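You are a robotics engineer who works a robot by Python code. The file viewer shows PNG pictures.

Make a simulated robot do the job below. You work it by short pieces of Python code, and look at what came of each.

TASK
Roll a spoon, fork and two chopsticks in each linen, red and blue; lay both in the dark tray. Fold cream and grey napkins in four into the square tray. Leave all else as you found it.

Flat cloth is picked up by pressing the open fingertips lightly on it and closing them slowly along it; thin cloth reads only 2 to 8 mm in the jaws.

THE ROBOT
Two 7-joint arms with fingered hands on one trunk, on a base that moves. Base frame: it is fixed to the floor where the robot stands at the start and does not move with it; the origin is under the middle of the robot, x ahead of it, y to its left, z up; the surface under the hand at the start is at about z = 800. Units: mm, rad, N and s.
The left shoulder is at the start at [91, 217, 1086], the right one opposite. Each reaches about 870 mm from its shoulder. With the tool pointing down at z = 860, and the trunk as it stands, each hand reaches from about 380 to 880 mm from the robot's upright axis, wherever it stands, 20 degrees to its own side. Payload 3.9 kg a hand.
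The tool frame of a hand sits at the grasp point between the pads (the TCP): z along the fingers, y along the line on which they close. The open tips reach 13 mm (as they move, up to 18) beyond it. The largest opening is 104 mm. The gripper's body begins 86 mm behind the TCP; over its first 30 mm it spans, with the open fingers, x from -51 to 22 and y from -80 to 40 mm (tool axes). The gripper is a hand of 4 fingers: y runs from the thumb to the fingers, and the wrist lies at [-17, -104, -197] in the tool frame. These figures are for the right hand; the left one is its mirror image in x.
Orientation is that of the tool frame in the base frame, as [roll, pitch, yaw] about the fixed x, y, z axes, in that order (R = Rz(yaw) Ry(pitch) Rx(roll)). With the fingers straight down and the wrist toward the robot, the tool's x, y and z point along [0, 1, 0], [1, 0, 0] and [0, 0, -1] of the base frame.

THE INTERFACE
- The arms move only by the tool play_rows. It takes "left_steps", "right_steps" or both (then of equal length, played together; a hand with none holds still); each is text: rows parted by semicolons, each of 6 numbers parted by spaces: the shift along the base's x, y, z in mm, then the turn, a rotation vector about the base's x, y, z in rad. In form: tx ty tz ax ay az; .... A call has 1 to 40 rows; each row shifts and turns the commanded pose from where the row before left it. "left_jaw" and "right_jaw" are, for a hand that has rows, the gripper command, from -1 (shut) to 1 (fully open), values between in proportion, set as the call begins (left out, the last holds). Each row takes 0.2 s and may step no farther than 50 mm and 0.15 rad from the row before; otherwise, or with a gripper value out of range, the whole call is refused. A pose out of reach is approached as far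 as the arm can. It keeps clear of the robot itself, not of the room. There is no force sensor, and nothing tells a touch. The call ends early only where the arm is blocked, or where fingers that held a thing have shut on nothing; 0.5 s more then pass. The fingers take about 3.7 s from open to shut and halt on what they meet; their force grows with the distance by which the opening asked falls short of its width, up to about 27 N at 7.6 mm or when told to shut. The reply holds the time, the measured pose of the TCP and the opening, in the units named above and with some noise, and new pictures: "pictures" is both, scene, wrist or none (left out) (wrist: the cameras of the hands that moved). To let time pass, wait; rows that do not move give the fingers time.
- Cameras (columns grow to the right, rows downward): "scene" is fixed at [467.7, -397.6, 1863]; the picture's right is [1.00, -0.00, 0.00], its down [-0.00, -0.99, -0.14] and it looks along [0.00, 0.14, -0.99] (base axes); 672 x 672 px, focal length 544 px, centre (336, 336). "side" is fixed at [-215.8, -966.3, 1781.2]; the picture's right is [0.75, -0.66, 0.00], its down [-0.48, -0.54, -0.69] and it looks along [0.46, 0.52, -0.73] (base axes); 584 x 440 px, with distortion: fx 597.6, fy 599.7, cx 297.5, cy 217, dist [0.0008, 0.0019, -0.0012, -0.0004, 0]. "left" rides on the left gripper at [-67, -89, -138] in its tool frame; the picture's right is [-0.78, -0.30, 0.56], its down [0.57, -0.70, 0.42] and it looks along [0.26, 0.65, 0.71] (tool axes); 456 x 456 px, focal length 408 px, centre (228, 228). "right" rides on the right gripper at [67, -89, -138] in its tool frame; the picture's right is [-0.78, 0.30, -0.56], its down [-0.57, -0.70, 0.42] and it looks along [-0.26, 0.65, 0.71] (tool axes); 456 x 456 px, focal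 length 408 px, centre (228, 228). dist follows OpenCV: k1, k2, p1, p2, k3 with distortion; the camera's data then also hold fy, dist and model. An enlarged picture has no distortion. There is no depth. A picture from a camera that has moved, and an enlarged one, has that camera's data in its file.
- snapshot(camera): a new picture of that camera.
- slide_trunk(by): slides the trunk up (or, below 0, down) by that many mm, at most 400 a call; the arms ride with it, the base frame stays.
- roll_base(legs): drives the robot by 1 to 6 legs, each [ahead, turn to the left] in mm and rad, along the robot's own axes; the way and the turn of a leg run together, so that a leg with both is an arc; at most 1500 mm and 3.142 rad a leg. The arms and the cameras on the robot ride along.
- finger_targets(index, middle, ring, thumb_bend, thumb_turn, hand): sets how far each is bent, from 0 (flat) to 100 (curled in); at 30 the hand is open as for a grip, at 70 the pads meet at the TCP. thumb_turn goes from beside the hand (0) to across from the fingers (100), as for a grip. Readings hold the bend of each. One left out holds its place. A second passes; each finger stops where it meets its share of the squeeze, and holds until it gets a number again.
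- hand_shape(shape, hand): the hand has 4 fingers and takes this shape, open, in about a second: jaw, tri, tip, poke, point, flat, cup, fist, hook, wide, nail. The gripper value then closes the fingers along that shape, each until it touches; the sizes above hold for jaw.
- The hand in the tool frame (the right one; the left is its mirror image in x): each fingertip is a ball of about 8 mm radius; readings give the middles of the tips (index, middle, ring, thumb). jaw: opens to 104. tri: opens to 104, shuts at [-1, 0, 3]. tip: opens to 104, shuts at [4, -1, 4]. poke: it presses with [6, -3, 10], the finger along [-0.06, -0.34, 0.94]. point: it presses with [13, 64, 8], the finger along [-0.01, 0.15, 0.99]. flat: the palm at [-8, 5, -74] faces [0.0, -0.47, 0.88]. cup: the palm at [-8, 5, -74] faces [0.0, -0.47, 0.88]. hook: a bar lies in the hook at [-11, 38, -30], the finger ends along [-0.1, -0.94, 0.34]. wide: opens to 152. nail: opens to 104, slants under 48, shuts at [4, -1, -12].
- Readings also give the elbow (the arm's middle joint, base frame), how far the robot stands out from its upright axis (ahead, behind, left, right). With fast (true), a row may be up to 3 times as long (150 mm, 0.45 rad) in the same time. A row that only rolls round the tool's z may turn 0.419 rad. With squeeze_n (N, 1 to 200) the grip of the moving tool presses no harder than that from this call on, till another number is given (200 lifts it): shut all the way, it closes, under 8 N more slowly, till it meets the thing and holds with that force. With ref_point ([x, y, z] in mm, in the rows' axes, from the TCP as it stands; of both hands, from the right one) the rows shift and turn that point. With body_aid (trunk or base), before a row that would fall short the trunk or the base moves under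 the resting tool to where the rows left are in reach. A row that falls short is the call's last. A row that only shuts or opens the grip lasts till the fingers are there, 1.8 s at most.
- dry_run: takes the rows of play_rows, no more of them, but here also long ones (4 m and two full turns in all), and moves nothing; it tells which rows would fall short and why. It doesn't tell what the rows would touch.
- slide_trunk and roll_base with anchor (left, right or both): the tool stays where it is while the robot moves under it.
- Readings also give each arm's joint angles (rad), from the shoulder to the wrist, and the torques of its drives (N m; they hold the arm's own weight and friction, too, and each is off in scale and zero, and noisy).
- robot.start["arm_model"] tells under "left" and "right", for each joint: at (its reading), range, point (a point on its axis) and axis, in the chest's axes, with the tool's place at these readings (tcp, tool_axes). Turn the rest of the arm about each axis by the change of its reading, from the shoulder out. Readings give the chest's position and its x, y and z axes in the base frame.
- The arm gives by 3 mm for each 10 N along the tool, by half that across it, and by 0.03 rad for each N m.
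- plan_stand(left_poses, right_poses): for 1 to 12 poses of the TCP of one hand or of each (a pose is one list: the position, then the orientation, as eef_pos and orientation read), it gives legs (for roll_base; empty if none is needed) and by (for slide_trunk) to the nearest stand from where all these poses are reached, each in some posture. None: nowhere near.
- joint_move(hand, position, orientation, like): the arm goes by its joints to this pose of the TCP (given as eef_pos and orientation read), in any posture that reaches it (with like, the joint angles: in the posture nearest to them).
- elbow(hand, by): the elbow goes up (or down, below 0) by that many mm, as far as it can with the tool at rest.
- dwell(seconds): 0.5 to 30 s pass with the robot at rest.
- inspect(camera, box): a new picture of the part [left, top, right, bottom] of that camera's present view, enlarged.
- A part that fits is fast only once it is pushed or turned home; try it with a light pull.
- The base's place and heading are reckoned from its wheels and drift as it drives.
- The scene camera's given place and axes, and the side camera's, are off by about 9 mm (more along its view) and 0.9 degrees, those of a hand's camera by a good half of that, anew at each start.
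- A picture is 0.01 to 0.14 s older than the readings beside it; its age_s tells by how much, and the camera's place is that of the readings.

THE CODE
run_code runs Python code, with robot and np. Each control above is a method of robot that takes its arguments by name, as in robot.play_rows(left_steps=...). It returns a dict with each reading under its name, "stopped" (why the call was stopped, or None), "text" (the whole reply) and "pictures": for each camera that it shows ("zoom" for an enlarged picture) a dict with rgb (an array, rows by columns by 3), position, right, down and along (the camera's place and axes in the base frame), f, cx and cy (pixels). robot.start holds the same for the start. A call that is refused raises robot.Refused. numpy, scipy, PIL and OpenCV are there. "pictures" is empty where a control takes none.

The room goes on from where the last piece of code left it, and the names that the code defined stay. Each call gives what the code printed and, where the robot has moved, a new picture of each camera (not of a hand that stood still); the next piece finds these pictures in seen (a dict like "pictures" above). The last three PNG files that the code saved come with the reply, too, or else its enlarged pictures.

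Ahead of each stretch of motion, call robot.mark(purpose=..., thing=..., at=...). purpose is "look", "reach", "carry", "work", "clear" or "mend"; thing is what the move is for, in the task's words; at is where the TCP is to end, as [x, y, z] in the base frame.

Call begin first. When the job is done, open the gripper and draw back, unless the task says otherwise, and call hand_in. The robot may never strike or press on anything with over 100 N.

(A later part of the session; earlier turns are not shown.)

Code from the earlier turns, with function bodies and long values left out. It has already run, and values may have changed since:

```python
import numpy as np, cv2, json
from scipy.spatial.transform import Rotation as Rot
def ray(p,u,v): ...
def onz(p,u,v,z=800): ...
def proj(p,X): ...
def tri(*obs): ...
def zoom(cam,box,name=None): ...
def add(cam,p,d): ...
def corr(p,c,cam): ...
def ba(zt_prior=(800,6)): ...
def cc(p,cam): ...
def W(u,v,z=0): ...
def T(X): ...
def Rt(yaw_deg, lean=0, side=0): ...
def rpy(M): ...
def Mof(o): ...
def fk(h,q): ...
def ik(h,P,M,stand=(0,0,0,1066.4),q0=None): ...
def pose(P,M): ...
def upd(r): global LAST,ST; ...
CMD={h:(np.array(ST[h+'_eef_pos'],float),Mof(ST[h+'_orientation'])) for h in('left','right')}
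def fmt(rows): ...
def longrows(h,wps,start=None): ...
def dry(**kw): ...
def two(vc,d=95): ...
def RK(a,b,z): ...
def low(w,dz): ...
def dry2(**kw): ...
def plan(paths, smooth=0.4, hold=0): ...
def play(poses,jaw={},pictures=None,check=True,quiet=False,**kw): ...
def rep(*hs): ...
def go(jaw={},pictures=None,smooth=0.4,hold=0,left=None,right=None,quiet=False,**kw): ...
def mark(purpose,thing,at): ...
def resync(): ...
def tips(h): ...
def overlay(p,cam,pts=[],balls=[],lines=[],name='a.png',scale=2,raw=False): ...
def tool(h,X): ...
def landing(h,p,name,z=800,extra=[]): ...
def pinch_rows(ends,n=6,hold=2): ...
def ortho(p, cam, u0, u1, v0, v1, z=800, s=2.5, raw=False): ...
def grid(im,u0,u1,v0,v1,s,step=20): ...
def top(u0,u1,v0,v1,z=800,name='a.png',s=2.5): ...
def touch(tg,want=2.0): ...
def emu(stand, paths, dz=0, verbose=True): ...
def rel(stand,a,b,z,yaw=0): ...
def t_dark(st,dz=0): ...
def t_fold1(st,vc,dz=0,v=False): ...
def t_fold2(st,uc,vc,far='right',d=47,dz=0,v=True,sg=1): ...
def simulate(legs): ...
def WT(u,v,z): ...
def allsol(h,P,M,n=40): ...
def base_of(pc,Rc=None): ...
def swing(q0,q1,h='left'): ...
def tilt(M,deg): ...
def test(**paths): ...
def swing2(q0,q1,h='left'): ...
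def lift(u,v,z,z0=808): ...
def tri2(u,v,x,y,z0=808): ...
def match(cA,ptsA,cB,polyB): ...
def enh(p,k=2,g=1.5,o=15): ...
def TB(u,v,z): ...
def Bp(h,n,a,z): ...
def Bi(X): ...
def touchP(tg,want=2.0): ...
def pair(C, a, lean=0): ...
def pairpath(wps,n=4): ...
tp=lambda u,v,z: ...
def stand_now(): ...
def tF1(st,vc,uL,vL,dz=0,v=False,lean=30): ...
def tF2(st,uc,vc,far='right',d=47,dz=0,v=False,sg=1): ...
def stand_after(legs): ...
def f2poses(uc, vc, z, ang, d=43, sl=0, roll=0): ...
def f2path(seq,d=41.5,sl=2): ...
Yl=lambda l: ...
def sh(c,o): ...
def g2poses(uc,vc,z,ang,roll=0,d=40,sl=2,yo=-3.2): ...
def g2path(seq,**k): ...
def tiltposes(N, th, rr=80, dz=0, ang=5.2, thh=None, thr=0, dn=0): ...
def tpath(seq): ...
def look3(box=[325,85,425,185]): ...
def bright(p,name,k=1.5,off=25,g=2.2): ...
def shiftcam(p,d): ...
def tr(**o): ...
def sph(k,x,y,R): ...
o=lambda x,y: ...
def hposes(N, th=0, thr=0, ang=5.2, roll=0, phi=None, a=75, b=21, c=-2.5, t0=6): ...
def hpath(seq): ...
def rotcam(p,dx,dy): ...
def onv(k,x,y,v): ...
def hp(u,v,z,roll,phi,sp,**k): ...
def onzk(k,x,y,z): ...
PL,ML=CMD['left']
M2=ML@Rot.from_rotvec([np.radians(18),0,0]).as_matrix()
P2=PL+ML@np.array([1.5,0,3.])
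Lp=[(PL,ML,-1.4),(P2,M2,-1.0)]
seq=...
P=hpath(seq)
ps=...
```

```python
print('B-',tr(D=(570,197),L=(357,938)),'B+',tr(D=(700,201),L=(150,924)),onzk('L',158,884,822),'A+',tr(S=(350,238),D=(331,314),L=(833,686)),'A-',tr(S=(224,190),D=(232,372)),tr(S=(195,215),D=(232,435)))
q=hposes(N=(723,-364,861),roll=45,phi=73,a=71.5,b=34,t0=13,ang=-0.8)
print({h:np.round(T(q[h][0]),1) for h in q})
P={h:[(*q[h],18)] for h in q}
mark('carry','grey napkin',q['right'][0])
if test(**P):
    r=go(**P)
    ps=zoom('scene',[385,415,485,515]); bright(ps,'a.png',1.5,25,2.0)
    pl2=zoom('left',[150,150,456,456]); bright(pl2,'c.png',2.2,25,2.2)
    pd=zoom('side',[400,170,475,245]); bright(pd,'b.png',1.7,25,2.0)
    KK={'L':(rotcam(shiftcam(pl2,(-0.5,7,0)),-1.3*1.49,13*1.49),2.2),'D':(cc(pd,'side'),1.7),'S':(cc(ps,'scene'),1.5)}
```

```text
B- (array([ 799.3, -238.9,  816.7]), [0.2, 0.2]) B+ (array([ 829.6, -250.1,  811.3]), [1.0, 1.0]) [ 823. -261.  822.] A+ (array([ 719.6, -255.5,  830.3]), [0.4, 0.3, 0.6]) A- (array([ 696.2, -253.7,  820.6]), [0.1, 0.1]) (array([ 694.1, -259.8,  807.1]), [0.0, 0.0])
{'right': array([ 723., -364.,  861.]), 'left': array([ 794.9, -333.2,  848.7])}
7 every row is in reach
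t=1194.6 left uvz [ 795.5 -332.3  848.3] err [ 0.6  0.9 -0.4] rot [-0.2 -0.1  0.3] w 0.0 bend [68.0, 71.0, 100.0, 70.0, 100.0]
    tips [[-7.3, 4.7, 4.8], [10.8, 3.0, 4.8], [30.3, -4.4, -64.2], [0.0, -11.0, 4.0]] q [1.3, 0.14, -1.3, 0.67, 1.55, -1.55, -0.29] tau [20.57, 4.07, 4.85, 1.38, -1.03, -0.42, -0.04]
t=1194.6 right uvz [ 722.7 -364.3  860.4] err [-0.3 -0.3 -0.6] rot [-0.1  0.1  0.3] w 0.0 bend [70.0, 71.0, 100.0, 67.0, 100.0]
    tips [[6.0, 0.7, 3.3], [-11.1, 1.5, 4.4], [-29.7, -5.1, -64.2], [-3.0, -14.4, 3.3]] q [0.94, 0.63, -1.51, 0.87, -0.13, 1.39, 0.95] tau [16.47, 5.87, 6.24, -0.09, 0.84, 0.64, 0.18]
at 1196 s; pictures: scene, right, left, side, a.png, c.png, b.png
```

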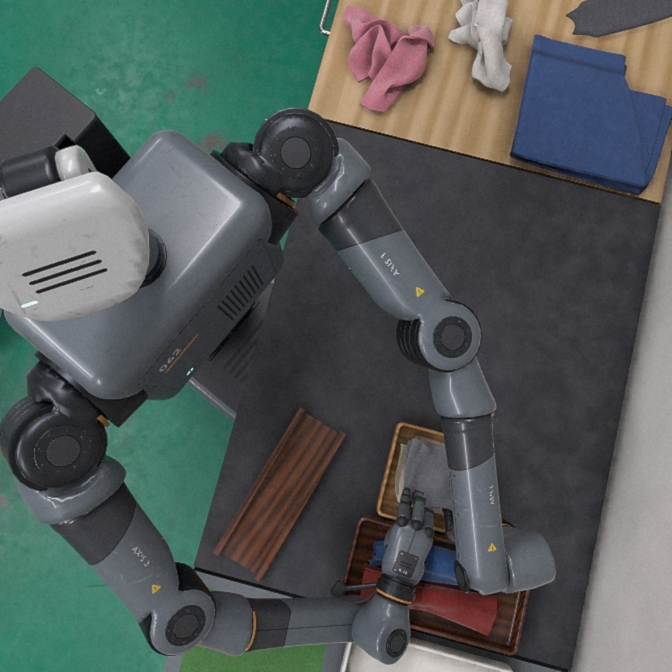

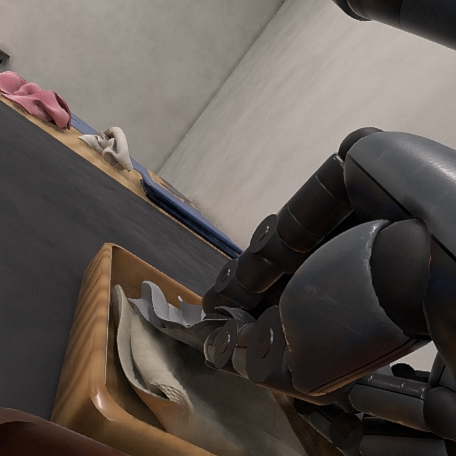

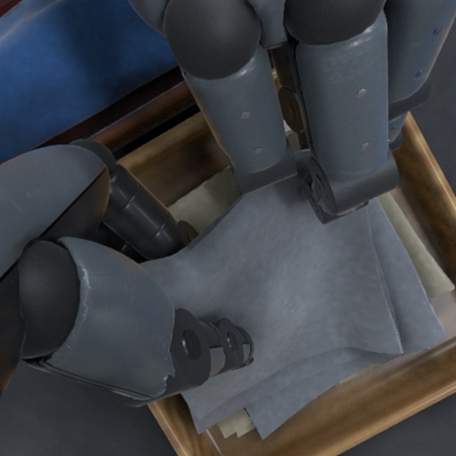

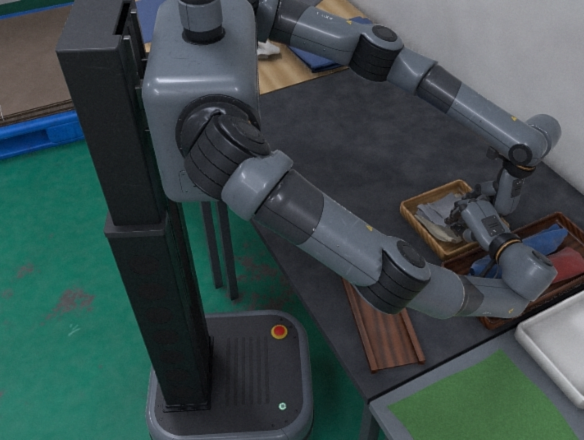

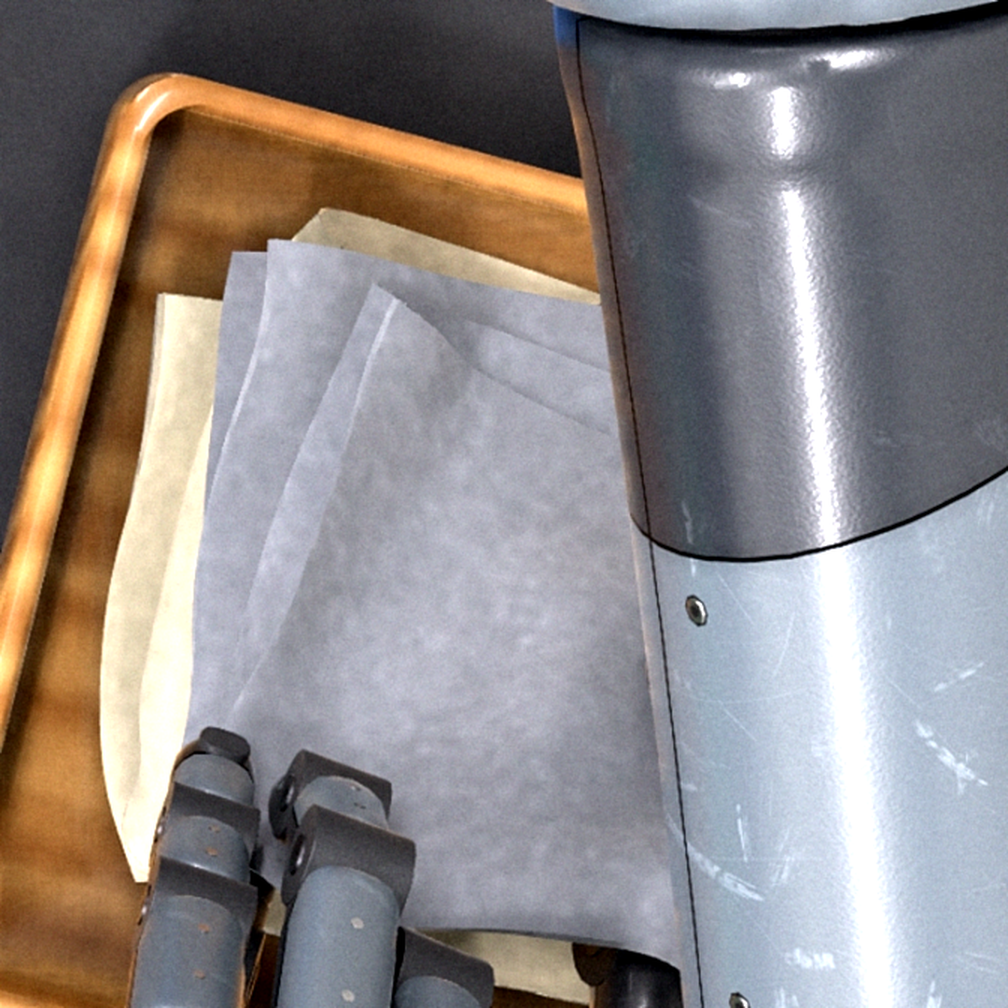

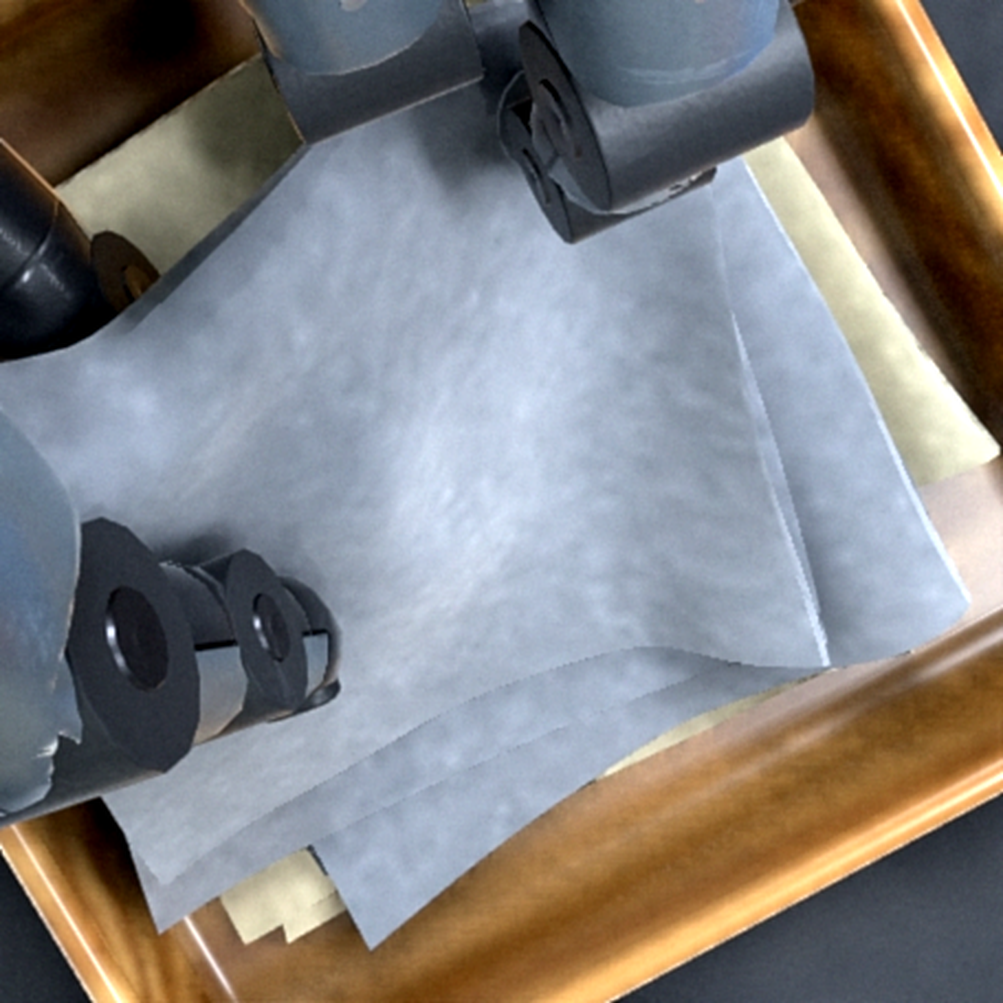

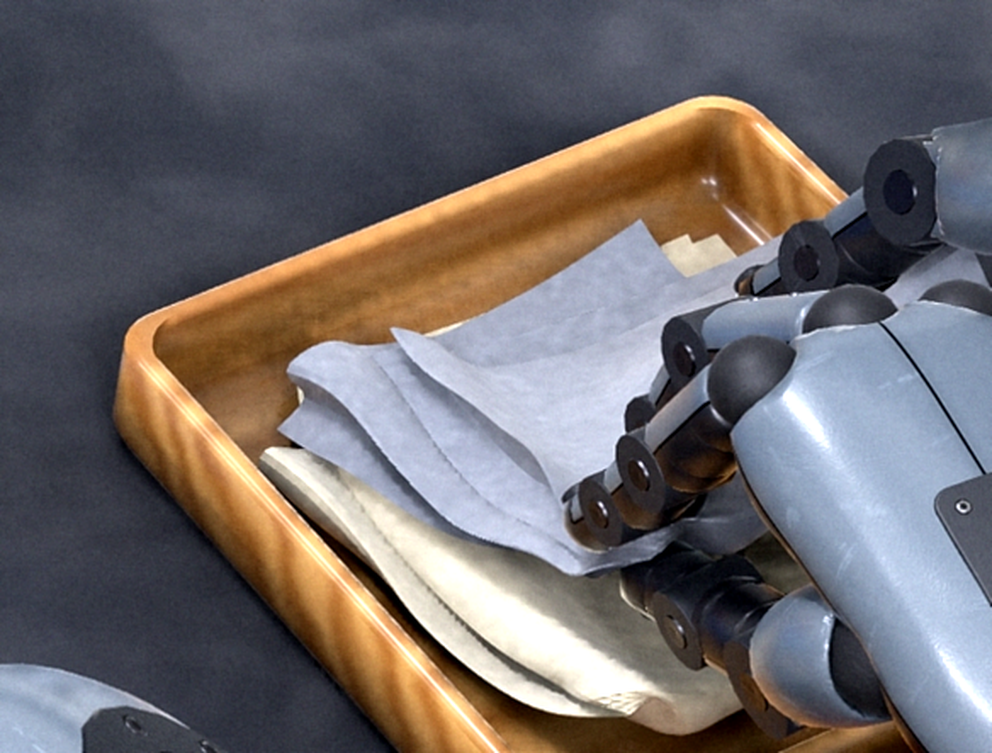

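```python
PLf,MLf=CMD['left']; PRf,MRf=CMD['right']
e=W(np.cos(np.radians(-0.8)),np.sin(np.radians(-0.8))); Q=lambda x:Rot.from_rotvec(e*np.radians(x)).as_matrix()
Lp=[(PLf+W(0,-3,7),MLf,-0.6),(PLf+W(0,-9,15),MLf,-0.9),(PLf+W(0,-48,32),Q(-4)@MLf,45),(PLf+W(0,-45,85),Q(-28)@MLf,80)]
Rp=[(PRf+W(0,-2,4),MRf,-0.6),(PRf+W(0,-7,9),MRf,-0.9),(PRf+W(-2,-32,26),Q(-6)@MRf,45),(PRf+W(-20,-30,80),Q(-28)@MRf,80)]
if test(left=Lp,right=Rp):
    mark('clear','grey napkin',Rp[-1][0])
    r=go(left=Lp,right=Rp,jaw={'left':44,'right':28})
    ps=zoom('scene',[375,415,495,535]); bright(ps,'a.png',1.5,25,2.0)
    pl2=robot.snapshot(camera='left')['pictures']['left']; bright(pl2,'c.png',2.2,25,2.2)
    pd=zoom('side',[400,170,505,260]); bright(pd,'b.png',1.7,25,2.0)
```

```text
18 left hand would fall short: row 12 (row 12: the arm is stretched; short by 10.0 mm and 0.017 rad; another posture of the arm reaches the last pose; with body_aid the robot looks for a place from which the rows are in reach)
at 1196 s; pictures: scene, side
```

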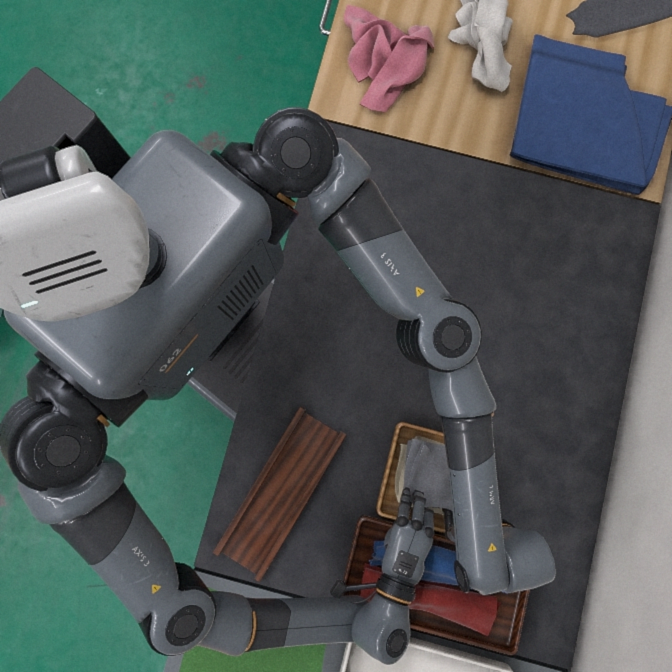

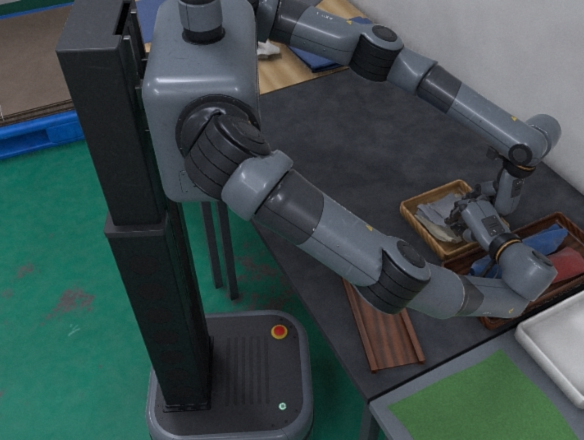

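```python
for un in(10,14,18,24):
    Lp=[(PLf+W(0,-3,7),MLf,-0.6),(PLf+W(0,-9,15),Q(-2)@MLf,-0.9),(PLf+W(0,-50,30),Q(-un)@MLf,45),(PLf+W(0,-48,85),Q(-32)@MLf,80)]
    Rp=[(PRf+W(0,-2,4),MRf,-0.6),(PRf+W(0,-7,9),MRf,-0.9),(PRf+W(-2,-32,26),Q(-8)@MRf,45),(PRf+W(-20,-30,80),Q(-28)@MRf,80)]
    ok=test(left=Lp,right=Rp)
    if ok: break
print(un)
if ok:
    mark('clear','grey napkin',Rp[-1][0])
    r=go(left=Lp,right=Rp,jaw={'left':44,'right':28})
    ps=zoom('scene',[375,415,495,535]); bright(ps,'a.png',1.5,25,2.0)
    pl2=robot.snapshot(camera='left')['pictures']['left']; bright(pl2,'c.png',2.2,25,2.2)
    pd=zoom('side',[400,170,505,260]); bright(pd,'b.png',1.7,25,2.0)
```

```text
18 every row is in reach
10
t=1201.4 left uvz [ 796.3 -380.9  933.9] err [1.4 0.4 0.2] rot [-0.1 -0.2  0.1] w 44.0 bend [53.0, 53.0, 95.0, 52.0, 100.0]
    tips [[-8.6, 30.8, 4.2], [10.9, 30.2, 3.5], [30.1, -6.9, -53.9], [0.1, -31.7, 2.6]] q [1.2, 0.55, -1.06, 1.3, 1.63, -1.26, -0.24] tau [19.3, 4.22, 9.18, 2.75, -0.48, 0.24, 0.0]
t=1201.4 right uvz [ 702.6 -394.6  940.8] err [-0.4 -0.6 -0.2] rot [0.  0.2 0.1] w 29.6 bend [60.0, 60.0, 95.0, 58.0, 100.0]
    tips [[9.5, 21.9, 4.4], [-11.0, 21.0, 2.6], [-29.9, -6.8, -54.3], [-0.2, -22.8, 2.5]] q [1.24, 1.02, -1.61, 1.43, -0.46, 1.05, 1.32] tau [16.49, 5.21, 8.43, -0.65, 1.3, 0.26, 0.13]
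at 1201 s; pictures: scene, right, left, side, a.png, c.png, b.png
```

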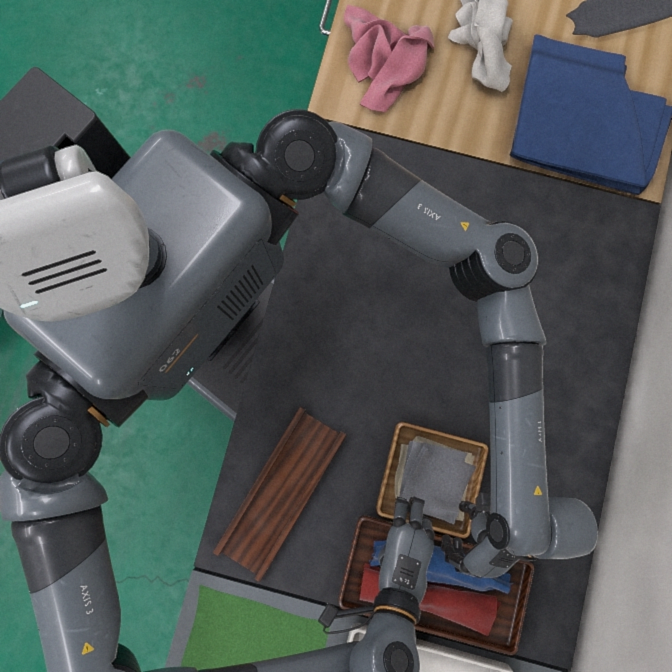

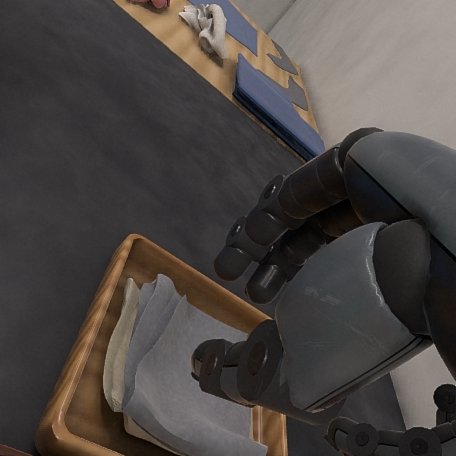

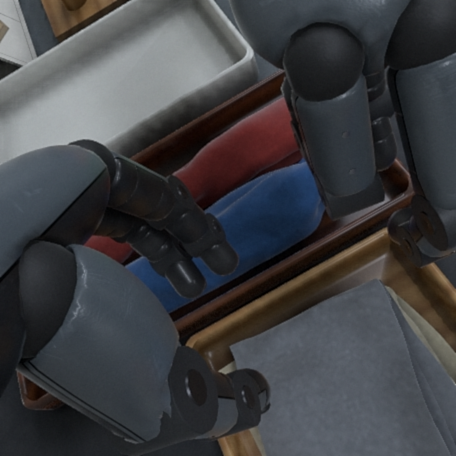

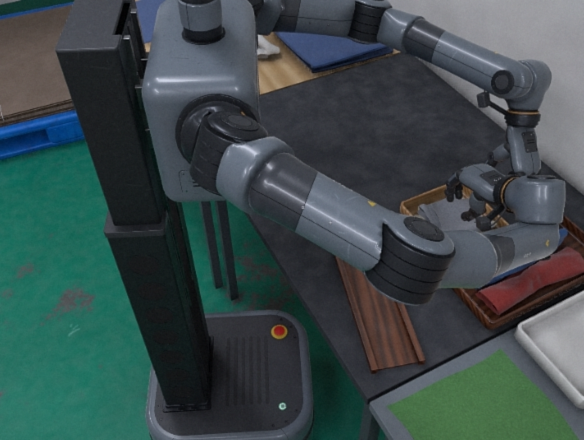

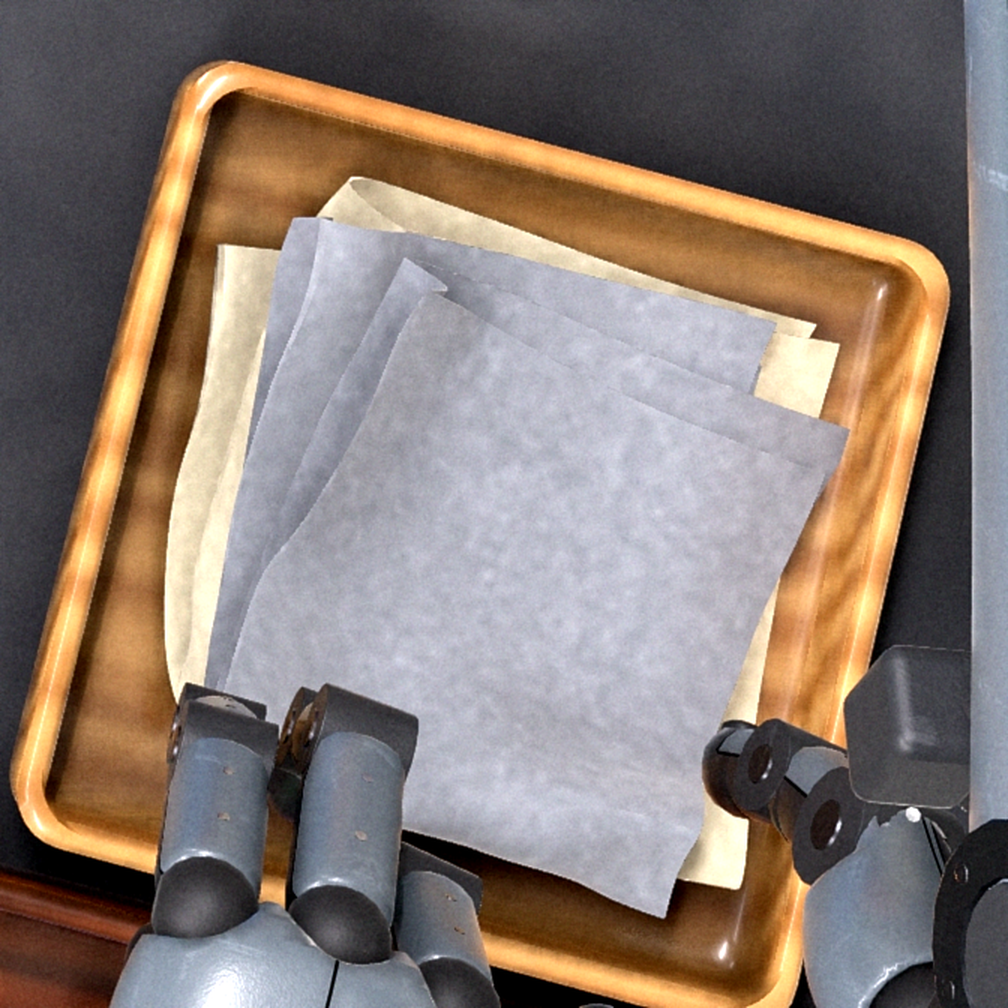

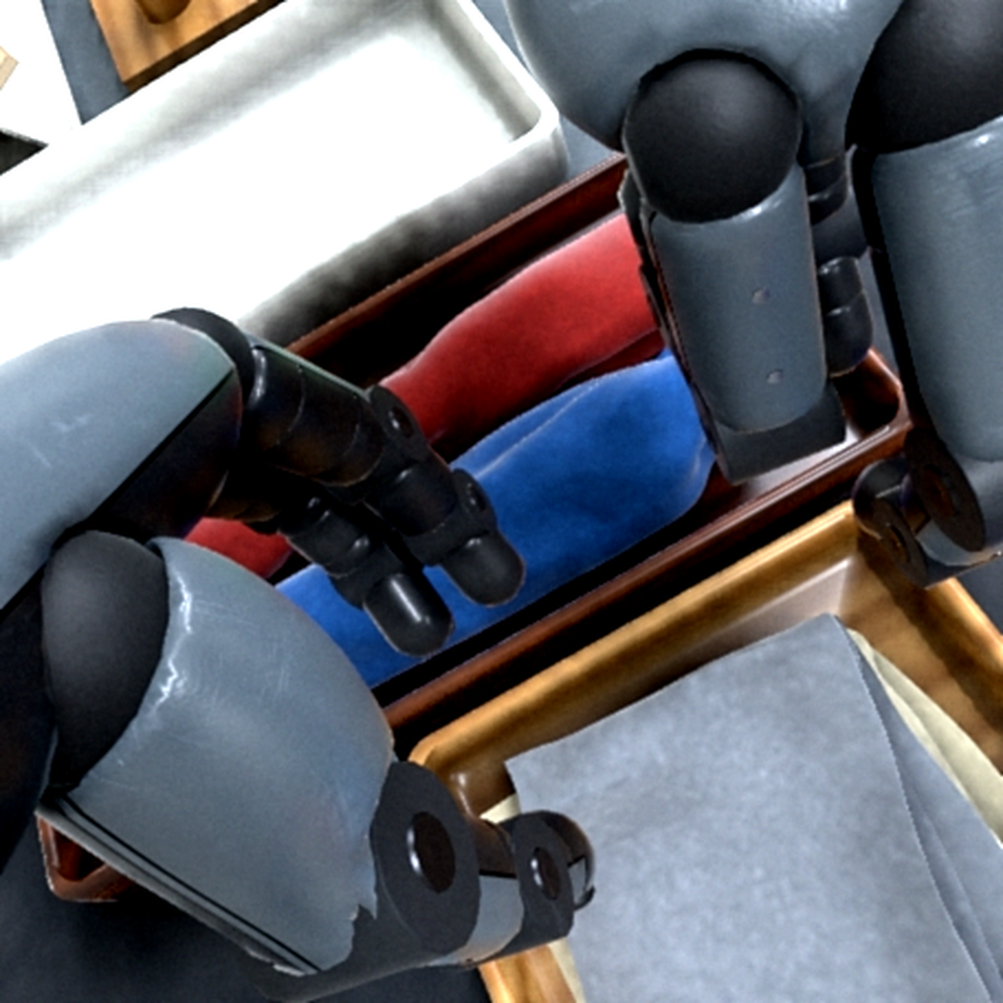

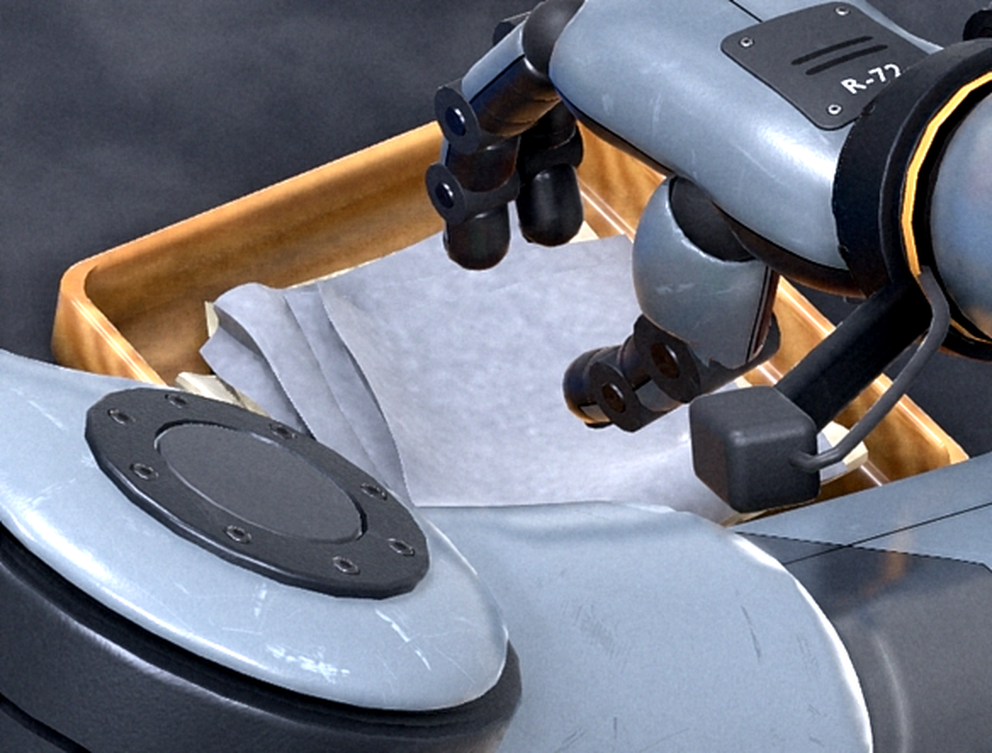

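```python
im,_,_=top(660,860,-420,-220,z=820,name='a.png',s=4.5)
ps=zoom('scene',[385,425,455,495]); bright(ps,'b.png',1.5,40,2.2)
pr2=zoom('right',[80,250,280,450]); bright(pr2,'c.png',2.2,25,2.4)
```

```text
at 1201 s; pictures: a.png, b.png, c.png
```

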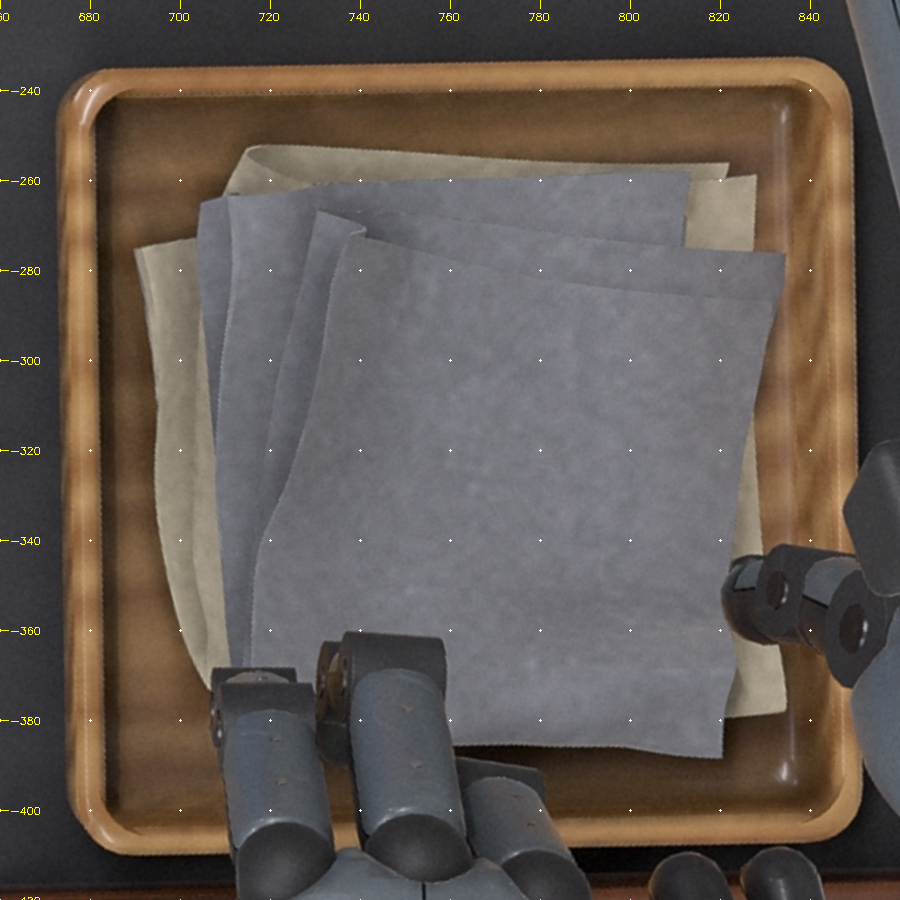

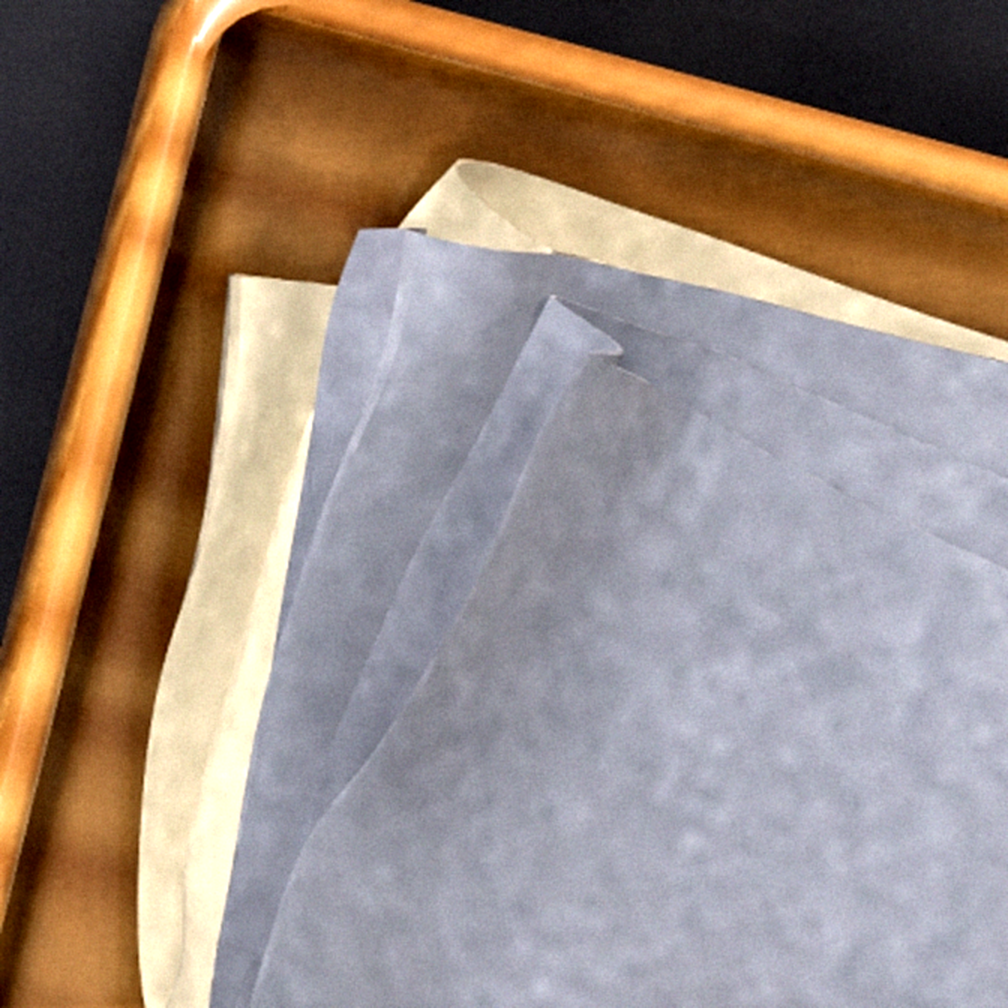

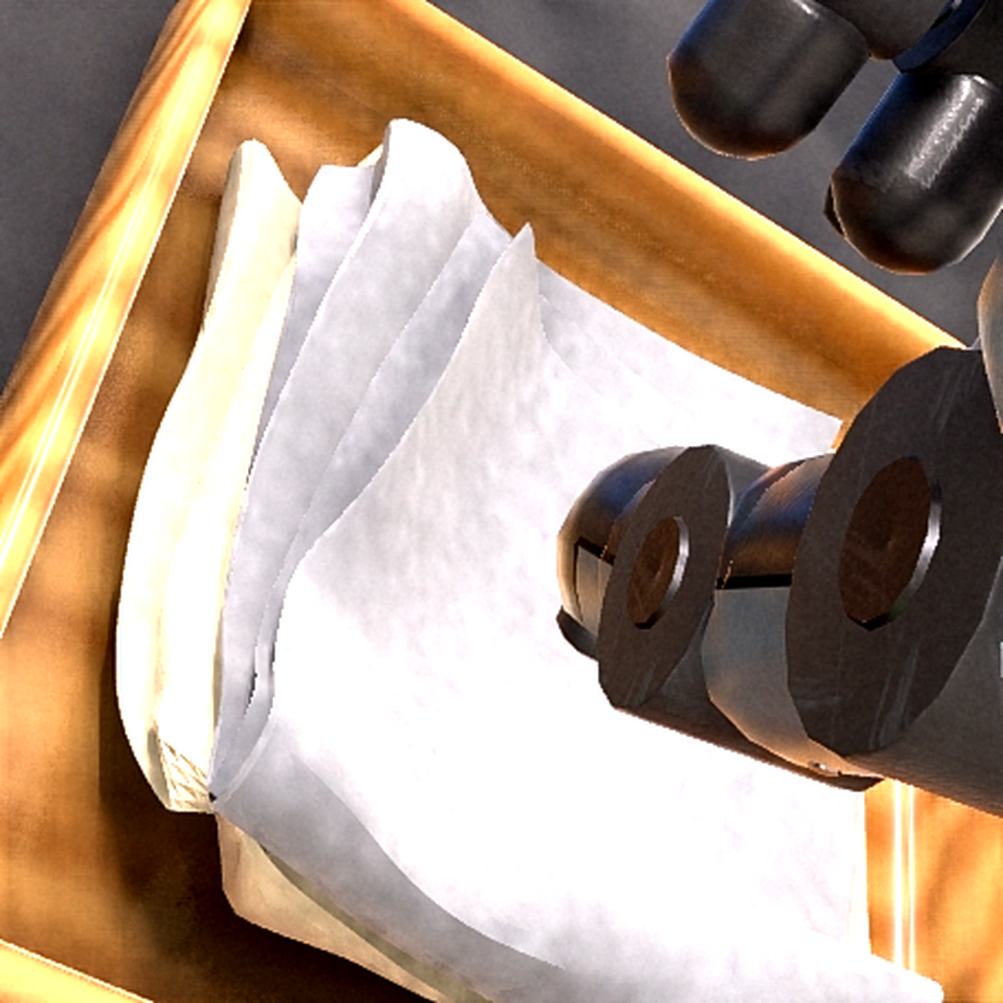

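```python
KK={'R':(shiftcam(pr2,(-6.5,12,0)),2.2),'D':(cc(pd,'side'),1.7),'S':(cc(ps,'scene'),1.5)}
print('upper lip end',tr(S=(620,352),D=(320,284)),tr(S=(620,352),R=(528,224)),tr(S=(620,352),D=(320,284),R=(528,224)))
print('lower lip end',tr(S=(553,296),D=(284,291)),tr(S=(553,296),R=(474,222)))
print('bottom upper lip end',tr(S=(403,232),D=(225,298)),tr(S=(403,232),R=(392,122)))
print('bottom lower lip end',tr(S=(360,230),D=(200,350)),tr(S=(360,230),R=(322,168)))
print('kink',tr(S=(318,822),R=(300,565)))
pd2=zoom('side',[412,192,452,222]); bright(pd2,'b.png',1.8,45,2.6)
hov=(W(741,-294,868),Rt(-28,0))
Rp=[(W(715,-345,935),Rt(25,4),90),(W(737,-300,895),Rt(-22,0),80),(*hov,50)]
Lp=[(W(800,-290,965),Rt(-90,0,-8),130),(W(770,-140,975),Rt(-55,0),150),(W(740,-70,975),Rt(-35,0),150)]
test(left=Lp,right=Rp)
```

```text
upper lip end (array([ 739.3, -270.3,  825.7]), [0.9, 0.9]) (array([ 735.7, -269.6,  827.4]), [4.1, 4.1]) (array([ 736.2, -270.2,  827.5]), [3.5, 1.4, 4.8])
lower lip end (array([ 730.1, -266.2,  823.5]), [0.2, 0.2]) (array([ 728.9, -265.8,  818.2]), [2.4, 2.4])
bottom upper lip end (array([ 709.9, -264.4,  828.5]), [1.2, 1.2]) (array([ 707. , -263.2,  825.6]), [2.4, 2.4])
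bottom lower lip end (array([ 705.9, -265.1,  811.2]), [0.1, 0.1]) (array([ 703.6, -264.7,  810.4]), [2.5, 2.5])
kink (array([ 716.1, -338.2,  817.2]), [2.9, 2.9])
17 left hand would fall short: row 17 (row 17: the arm would meet the robot's body; short by 4.0 mm and 0.017 rad; another posture of the arm reaches the last pose; with body_aid the robot looks for a place from which the rows are in reach)
at 1201 s; pictures: scene, side, b.png
```

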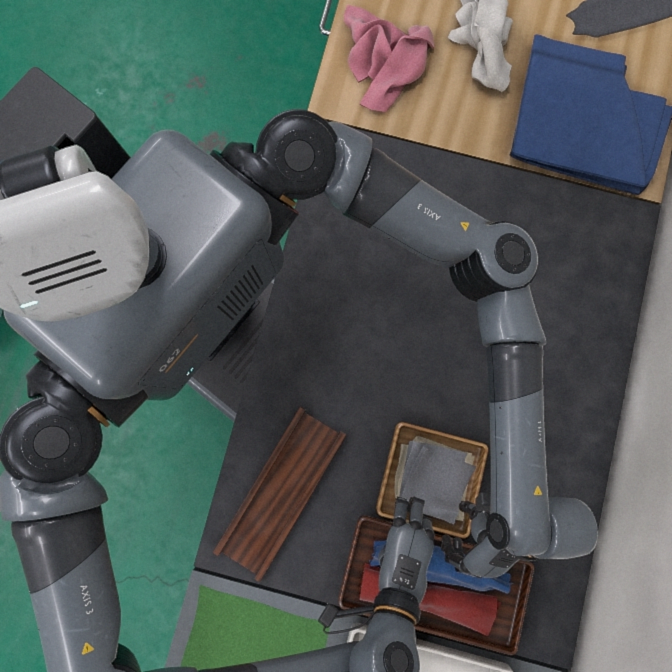

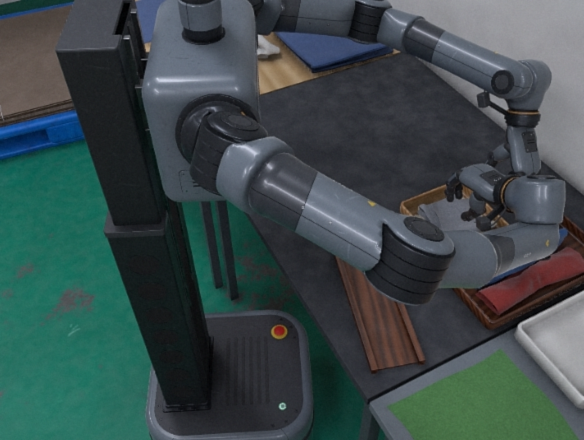

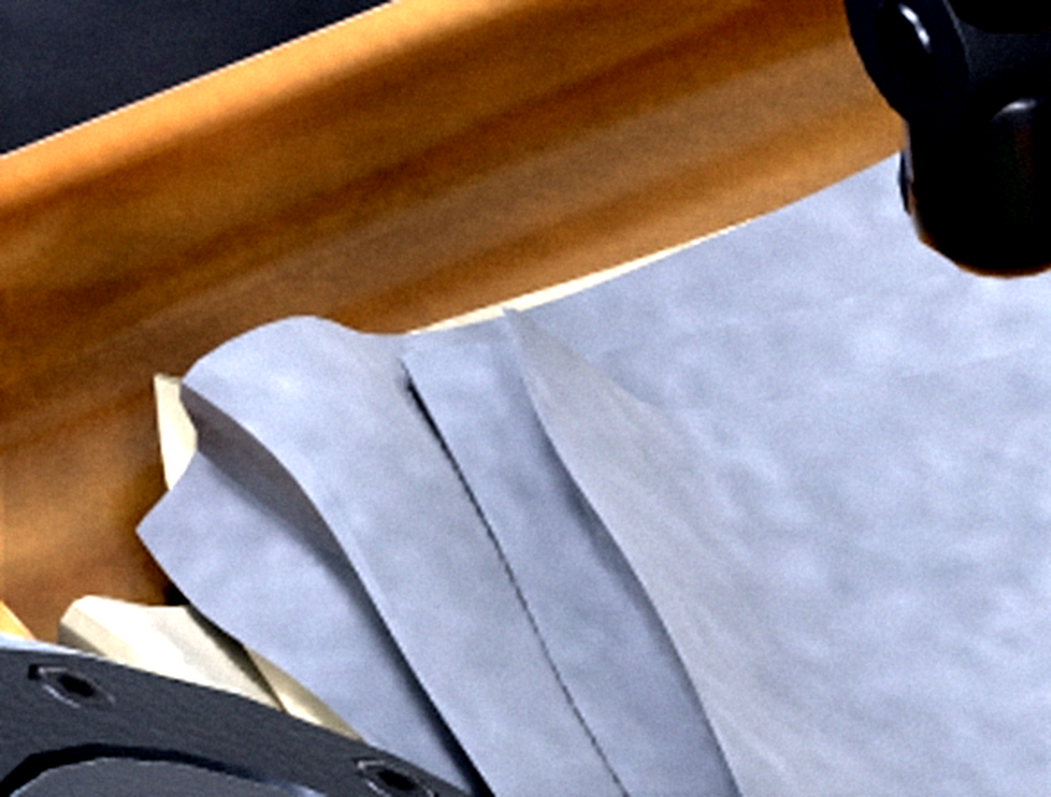

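```python
MH=Rt(-27,-8)
hov=(W(743,-297,848),MH)
Rp=[(W(715,-350,935),Rt(25,2),90),(W(738,-304,885),Rt(-22,-7),80),(*hov,50)]
Lp=[(W(805,-280,965),Rt(-95,0,-8),130),(W(805,-150,975),Rt(-78,0),150),(W(800,-70,975),Rt(-70,0),150)]
ok=test(left=Lp,right=Rp)
if ok:
    mark('mend','grey napkin',W(743,-297,829))
    r=go(left=Lp,right=Rp,jaw={'right':18,'left':70},pictures='wrist')
    pd=zoom('side',[400,165,475,225]); bright(pd,'b.png',1.7,30,2.2)
    pr2=zoom('right',[130,200,386,456]); bright(pr2,'c.png',2.2,25,2.4)
    ps=zoom('scene',[375,405,495,525]); bright(ps,'a.png',1.5,25,2.0)
    print(np.round([T(t) for t in tips('right')],1))
```

```text
18 every row is in reach
t=1205.7 left uvz [800.6 -69.1 974.9] err [ 0.6  0.9 -0.1] rot [ 0.  -0.2 -0. ] w 68.4 bend [43.0, 43.0, 95.0, 44.0, 99.0]
    tips [[-11.4, 42.3, 4.7], [10.7, 42.3, 4.1], [30.1, -6.9, -53.9], [0.2, -43.5, 3.1]] q [0.54, 1.9, -0.86, 2.42, 1.24, -0.5, 0.48] tau [9.2, 8.97, 8.11, -0.46, -0.94, 0.53, 0.02]
t=1205.7 right uvz [ 742.4 -297.2  847.7] err [-0.6 -0.2 -0.3] rot [-0.2 -0.1  0.1] w 17.6 bend [63.0, 63.0, 95.0, 63.0, 100.0]
    tips [[8.7, 16.3, 4.4], [-10.5, 17.7, 3.8], [-29.9, -6.8, -54.3], [-0.1, -17.6, 3.6]] q [2.0, 0.36, -2.41, 1.89, 0.78, -0.53, 2.28] tau [16.02, 5.54, 4.4, -3.16, -0.29, -0.37, 0.1]
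[[ 759.3 -291.6  841.1]
 [ 757.1 -310.7  841.6]
 [ 737.4 -326.5  902.5]
 [ 724.7 -293.9  846.5]]
at 1206 s; pictures: scene, right, left, side, b.png, c.png, a.png
```

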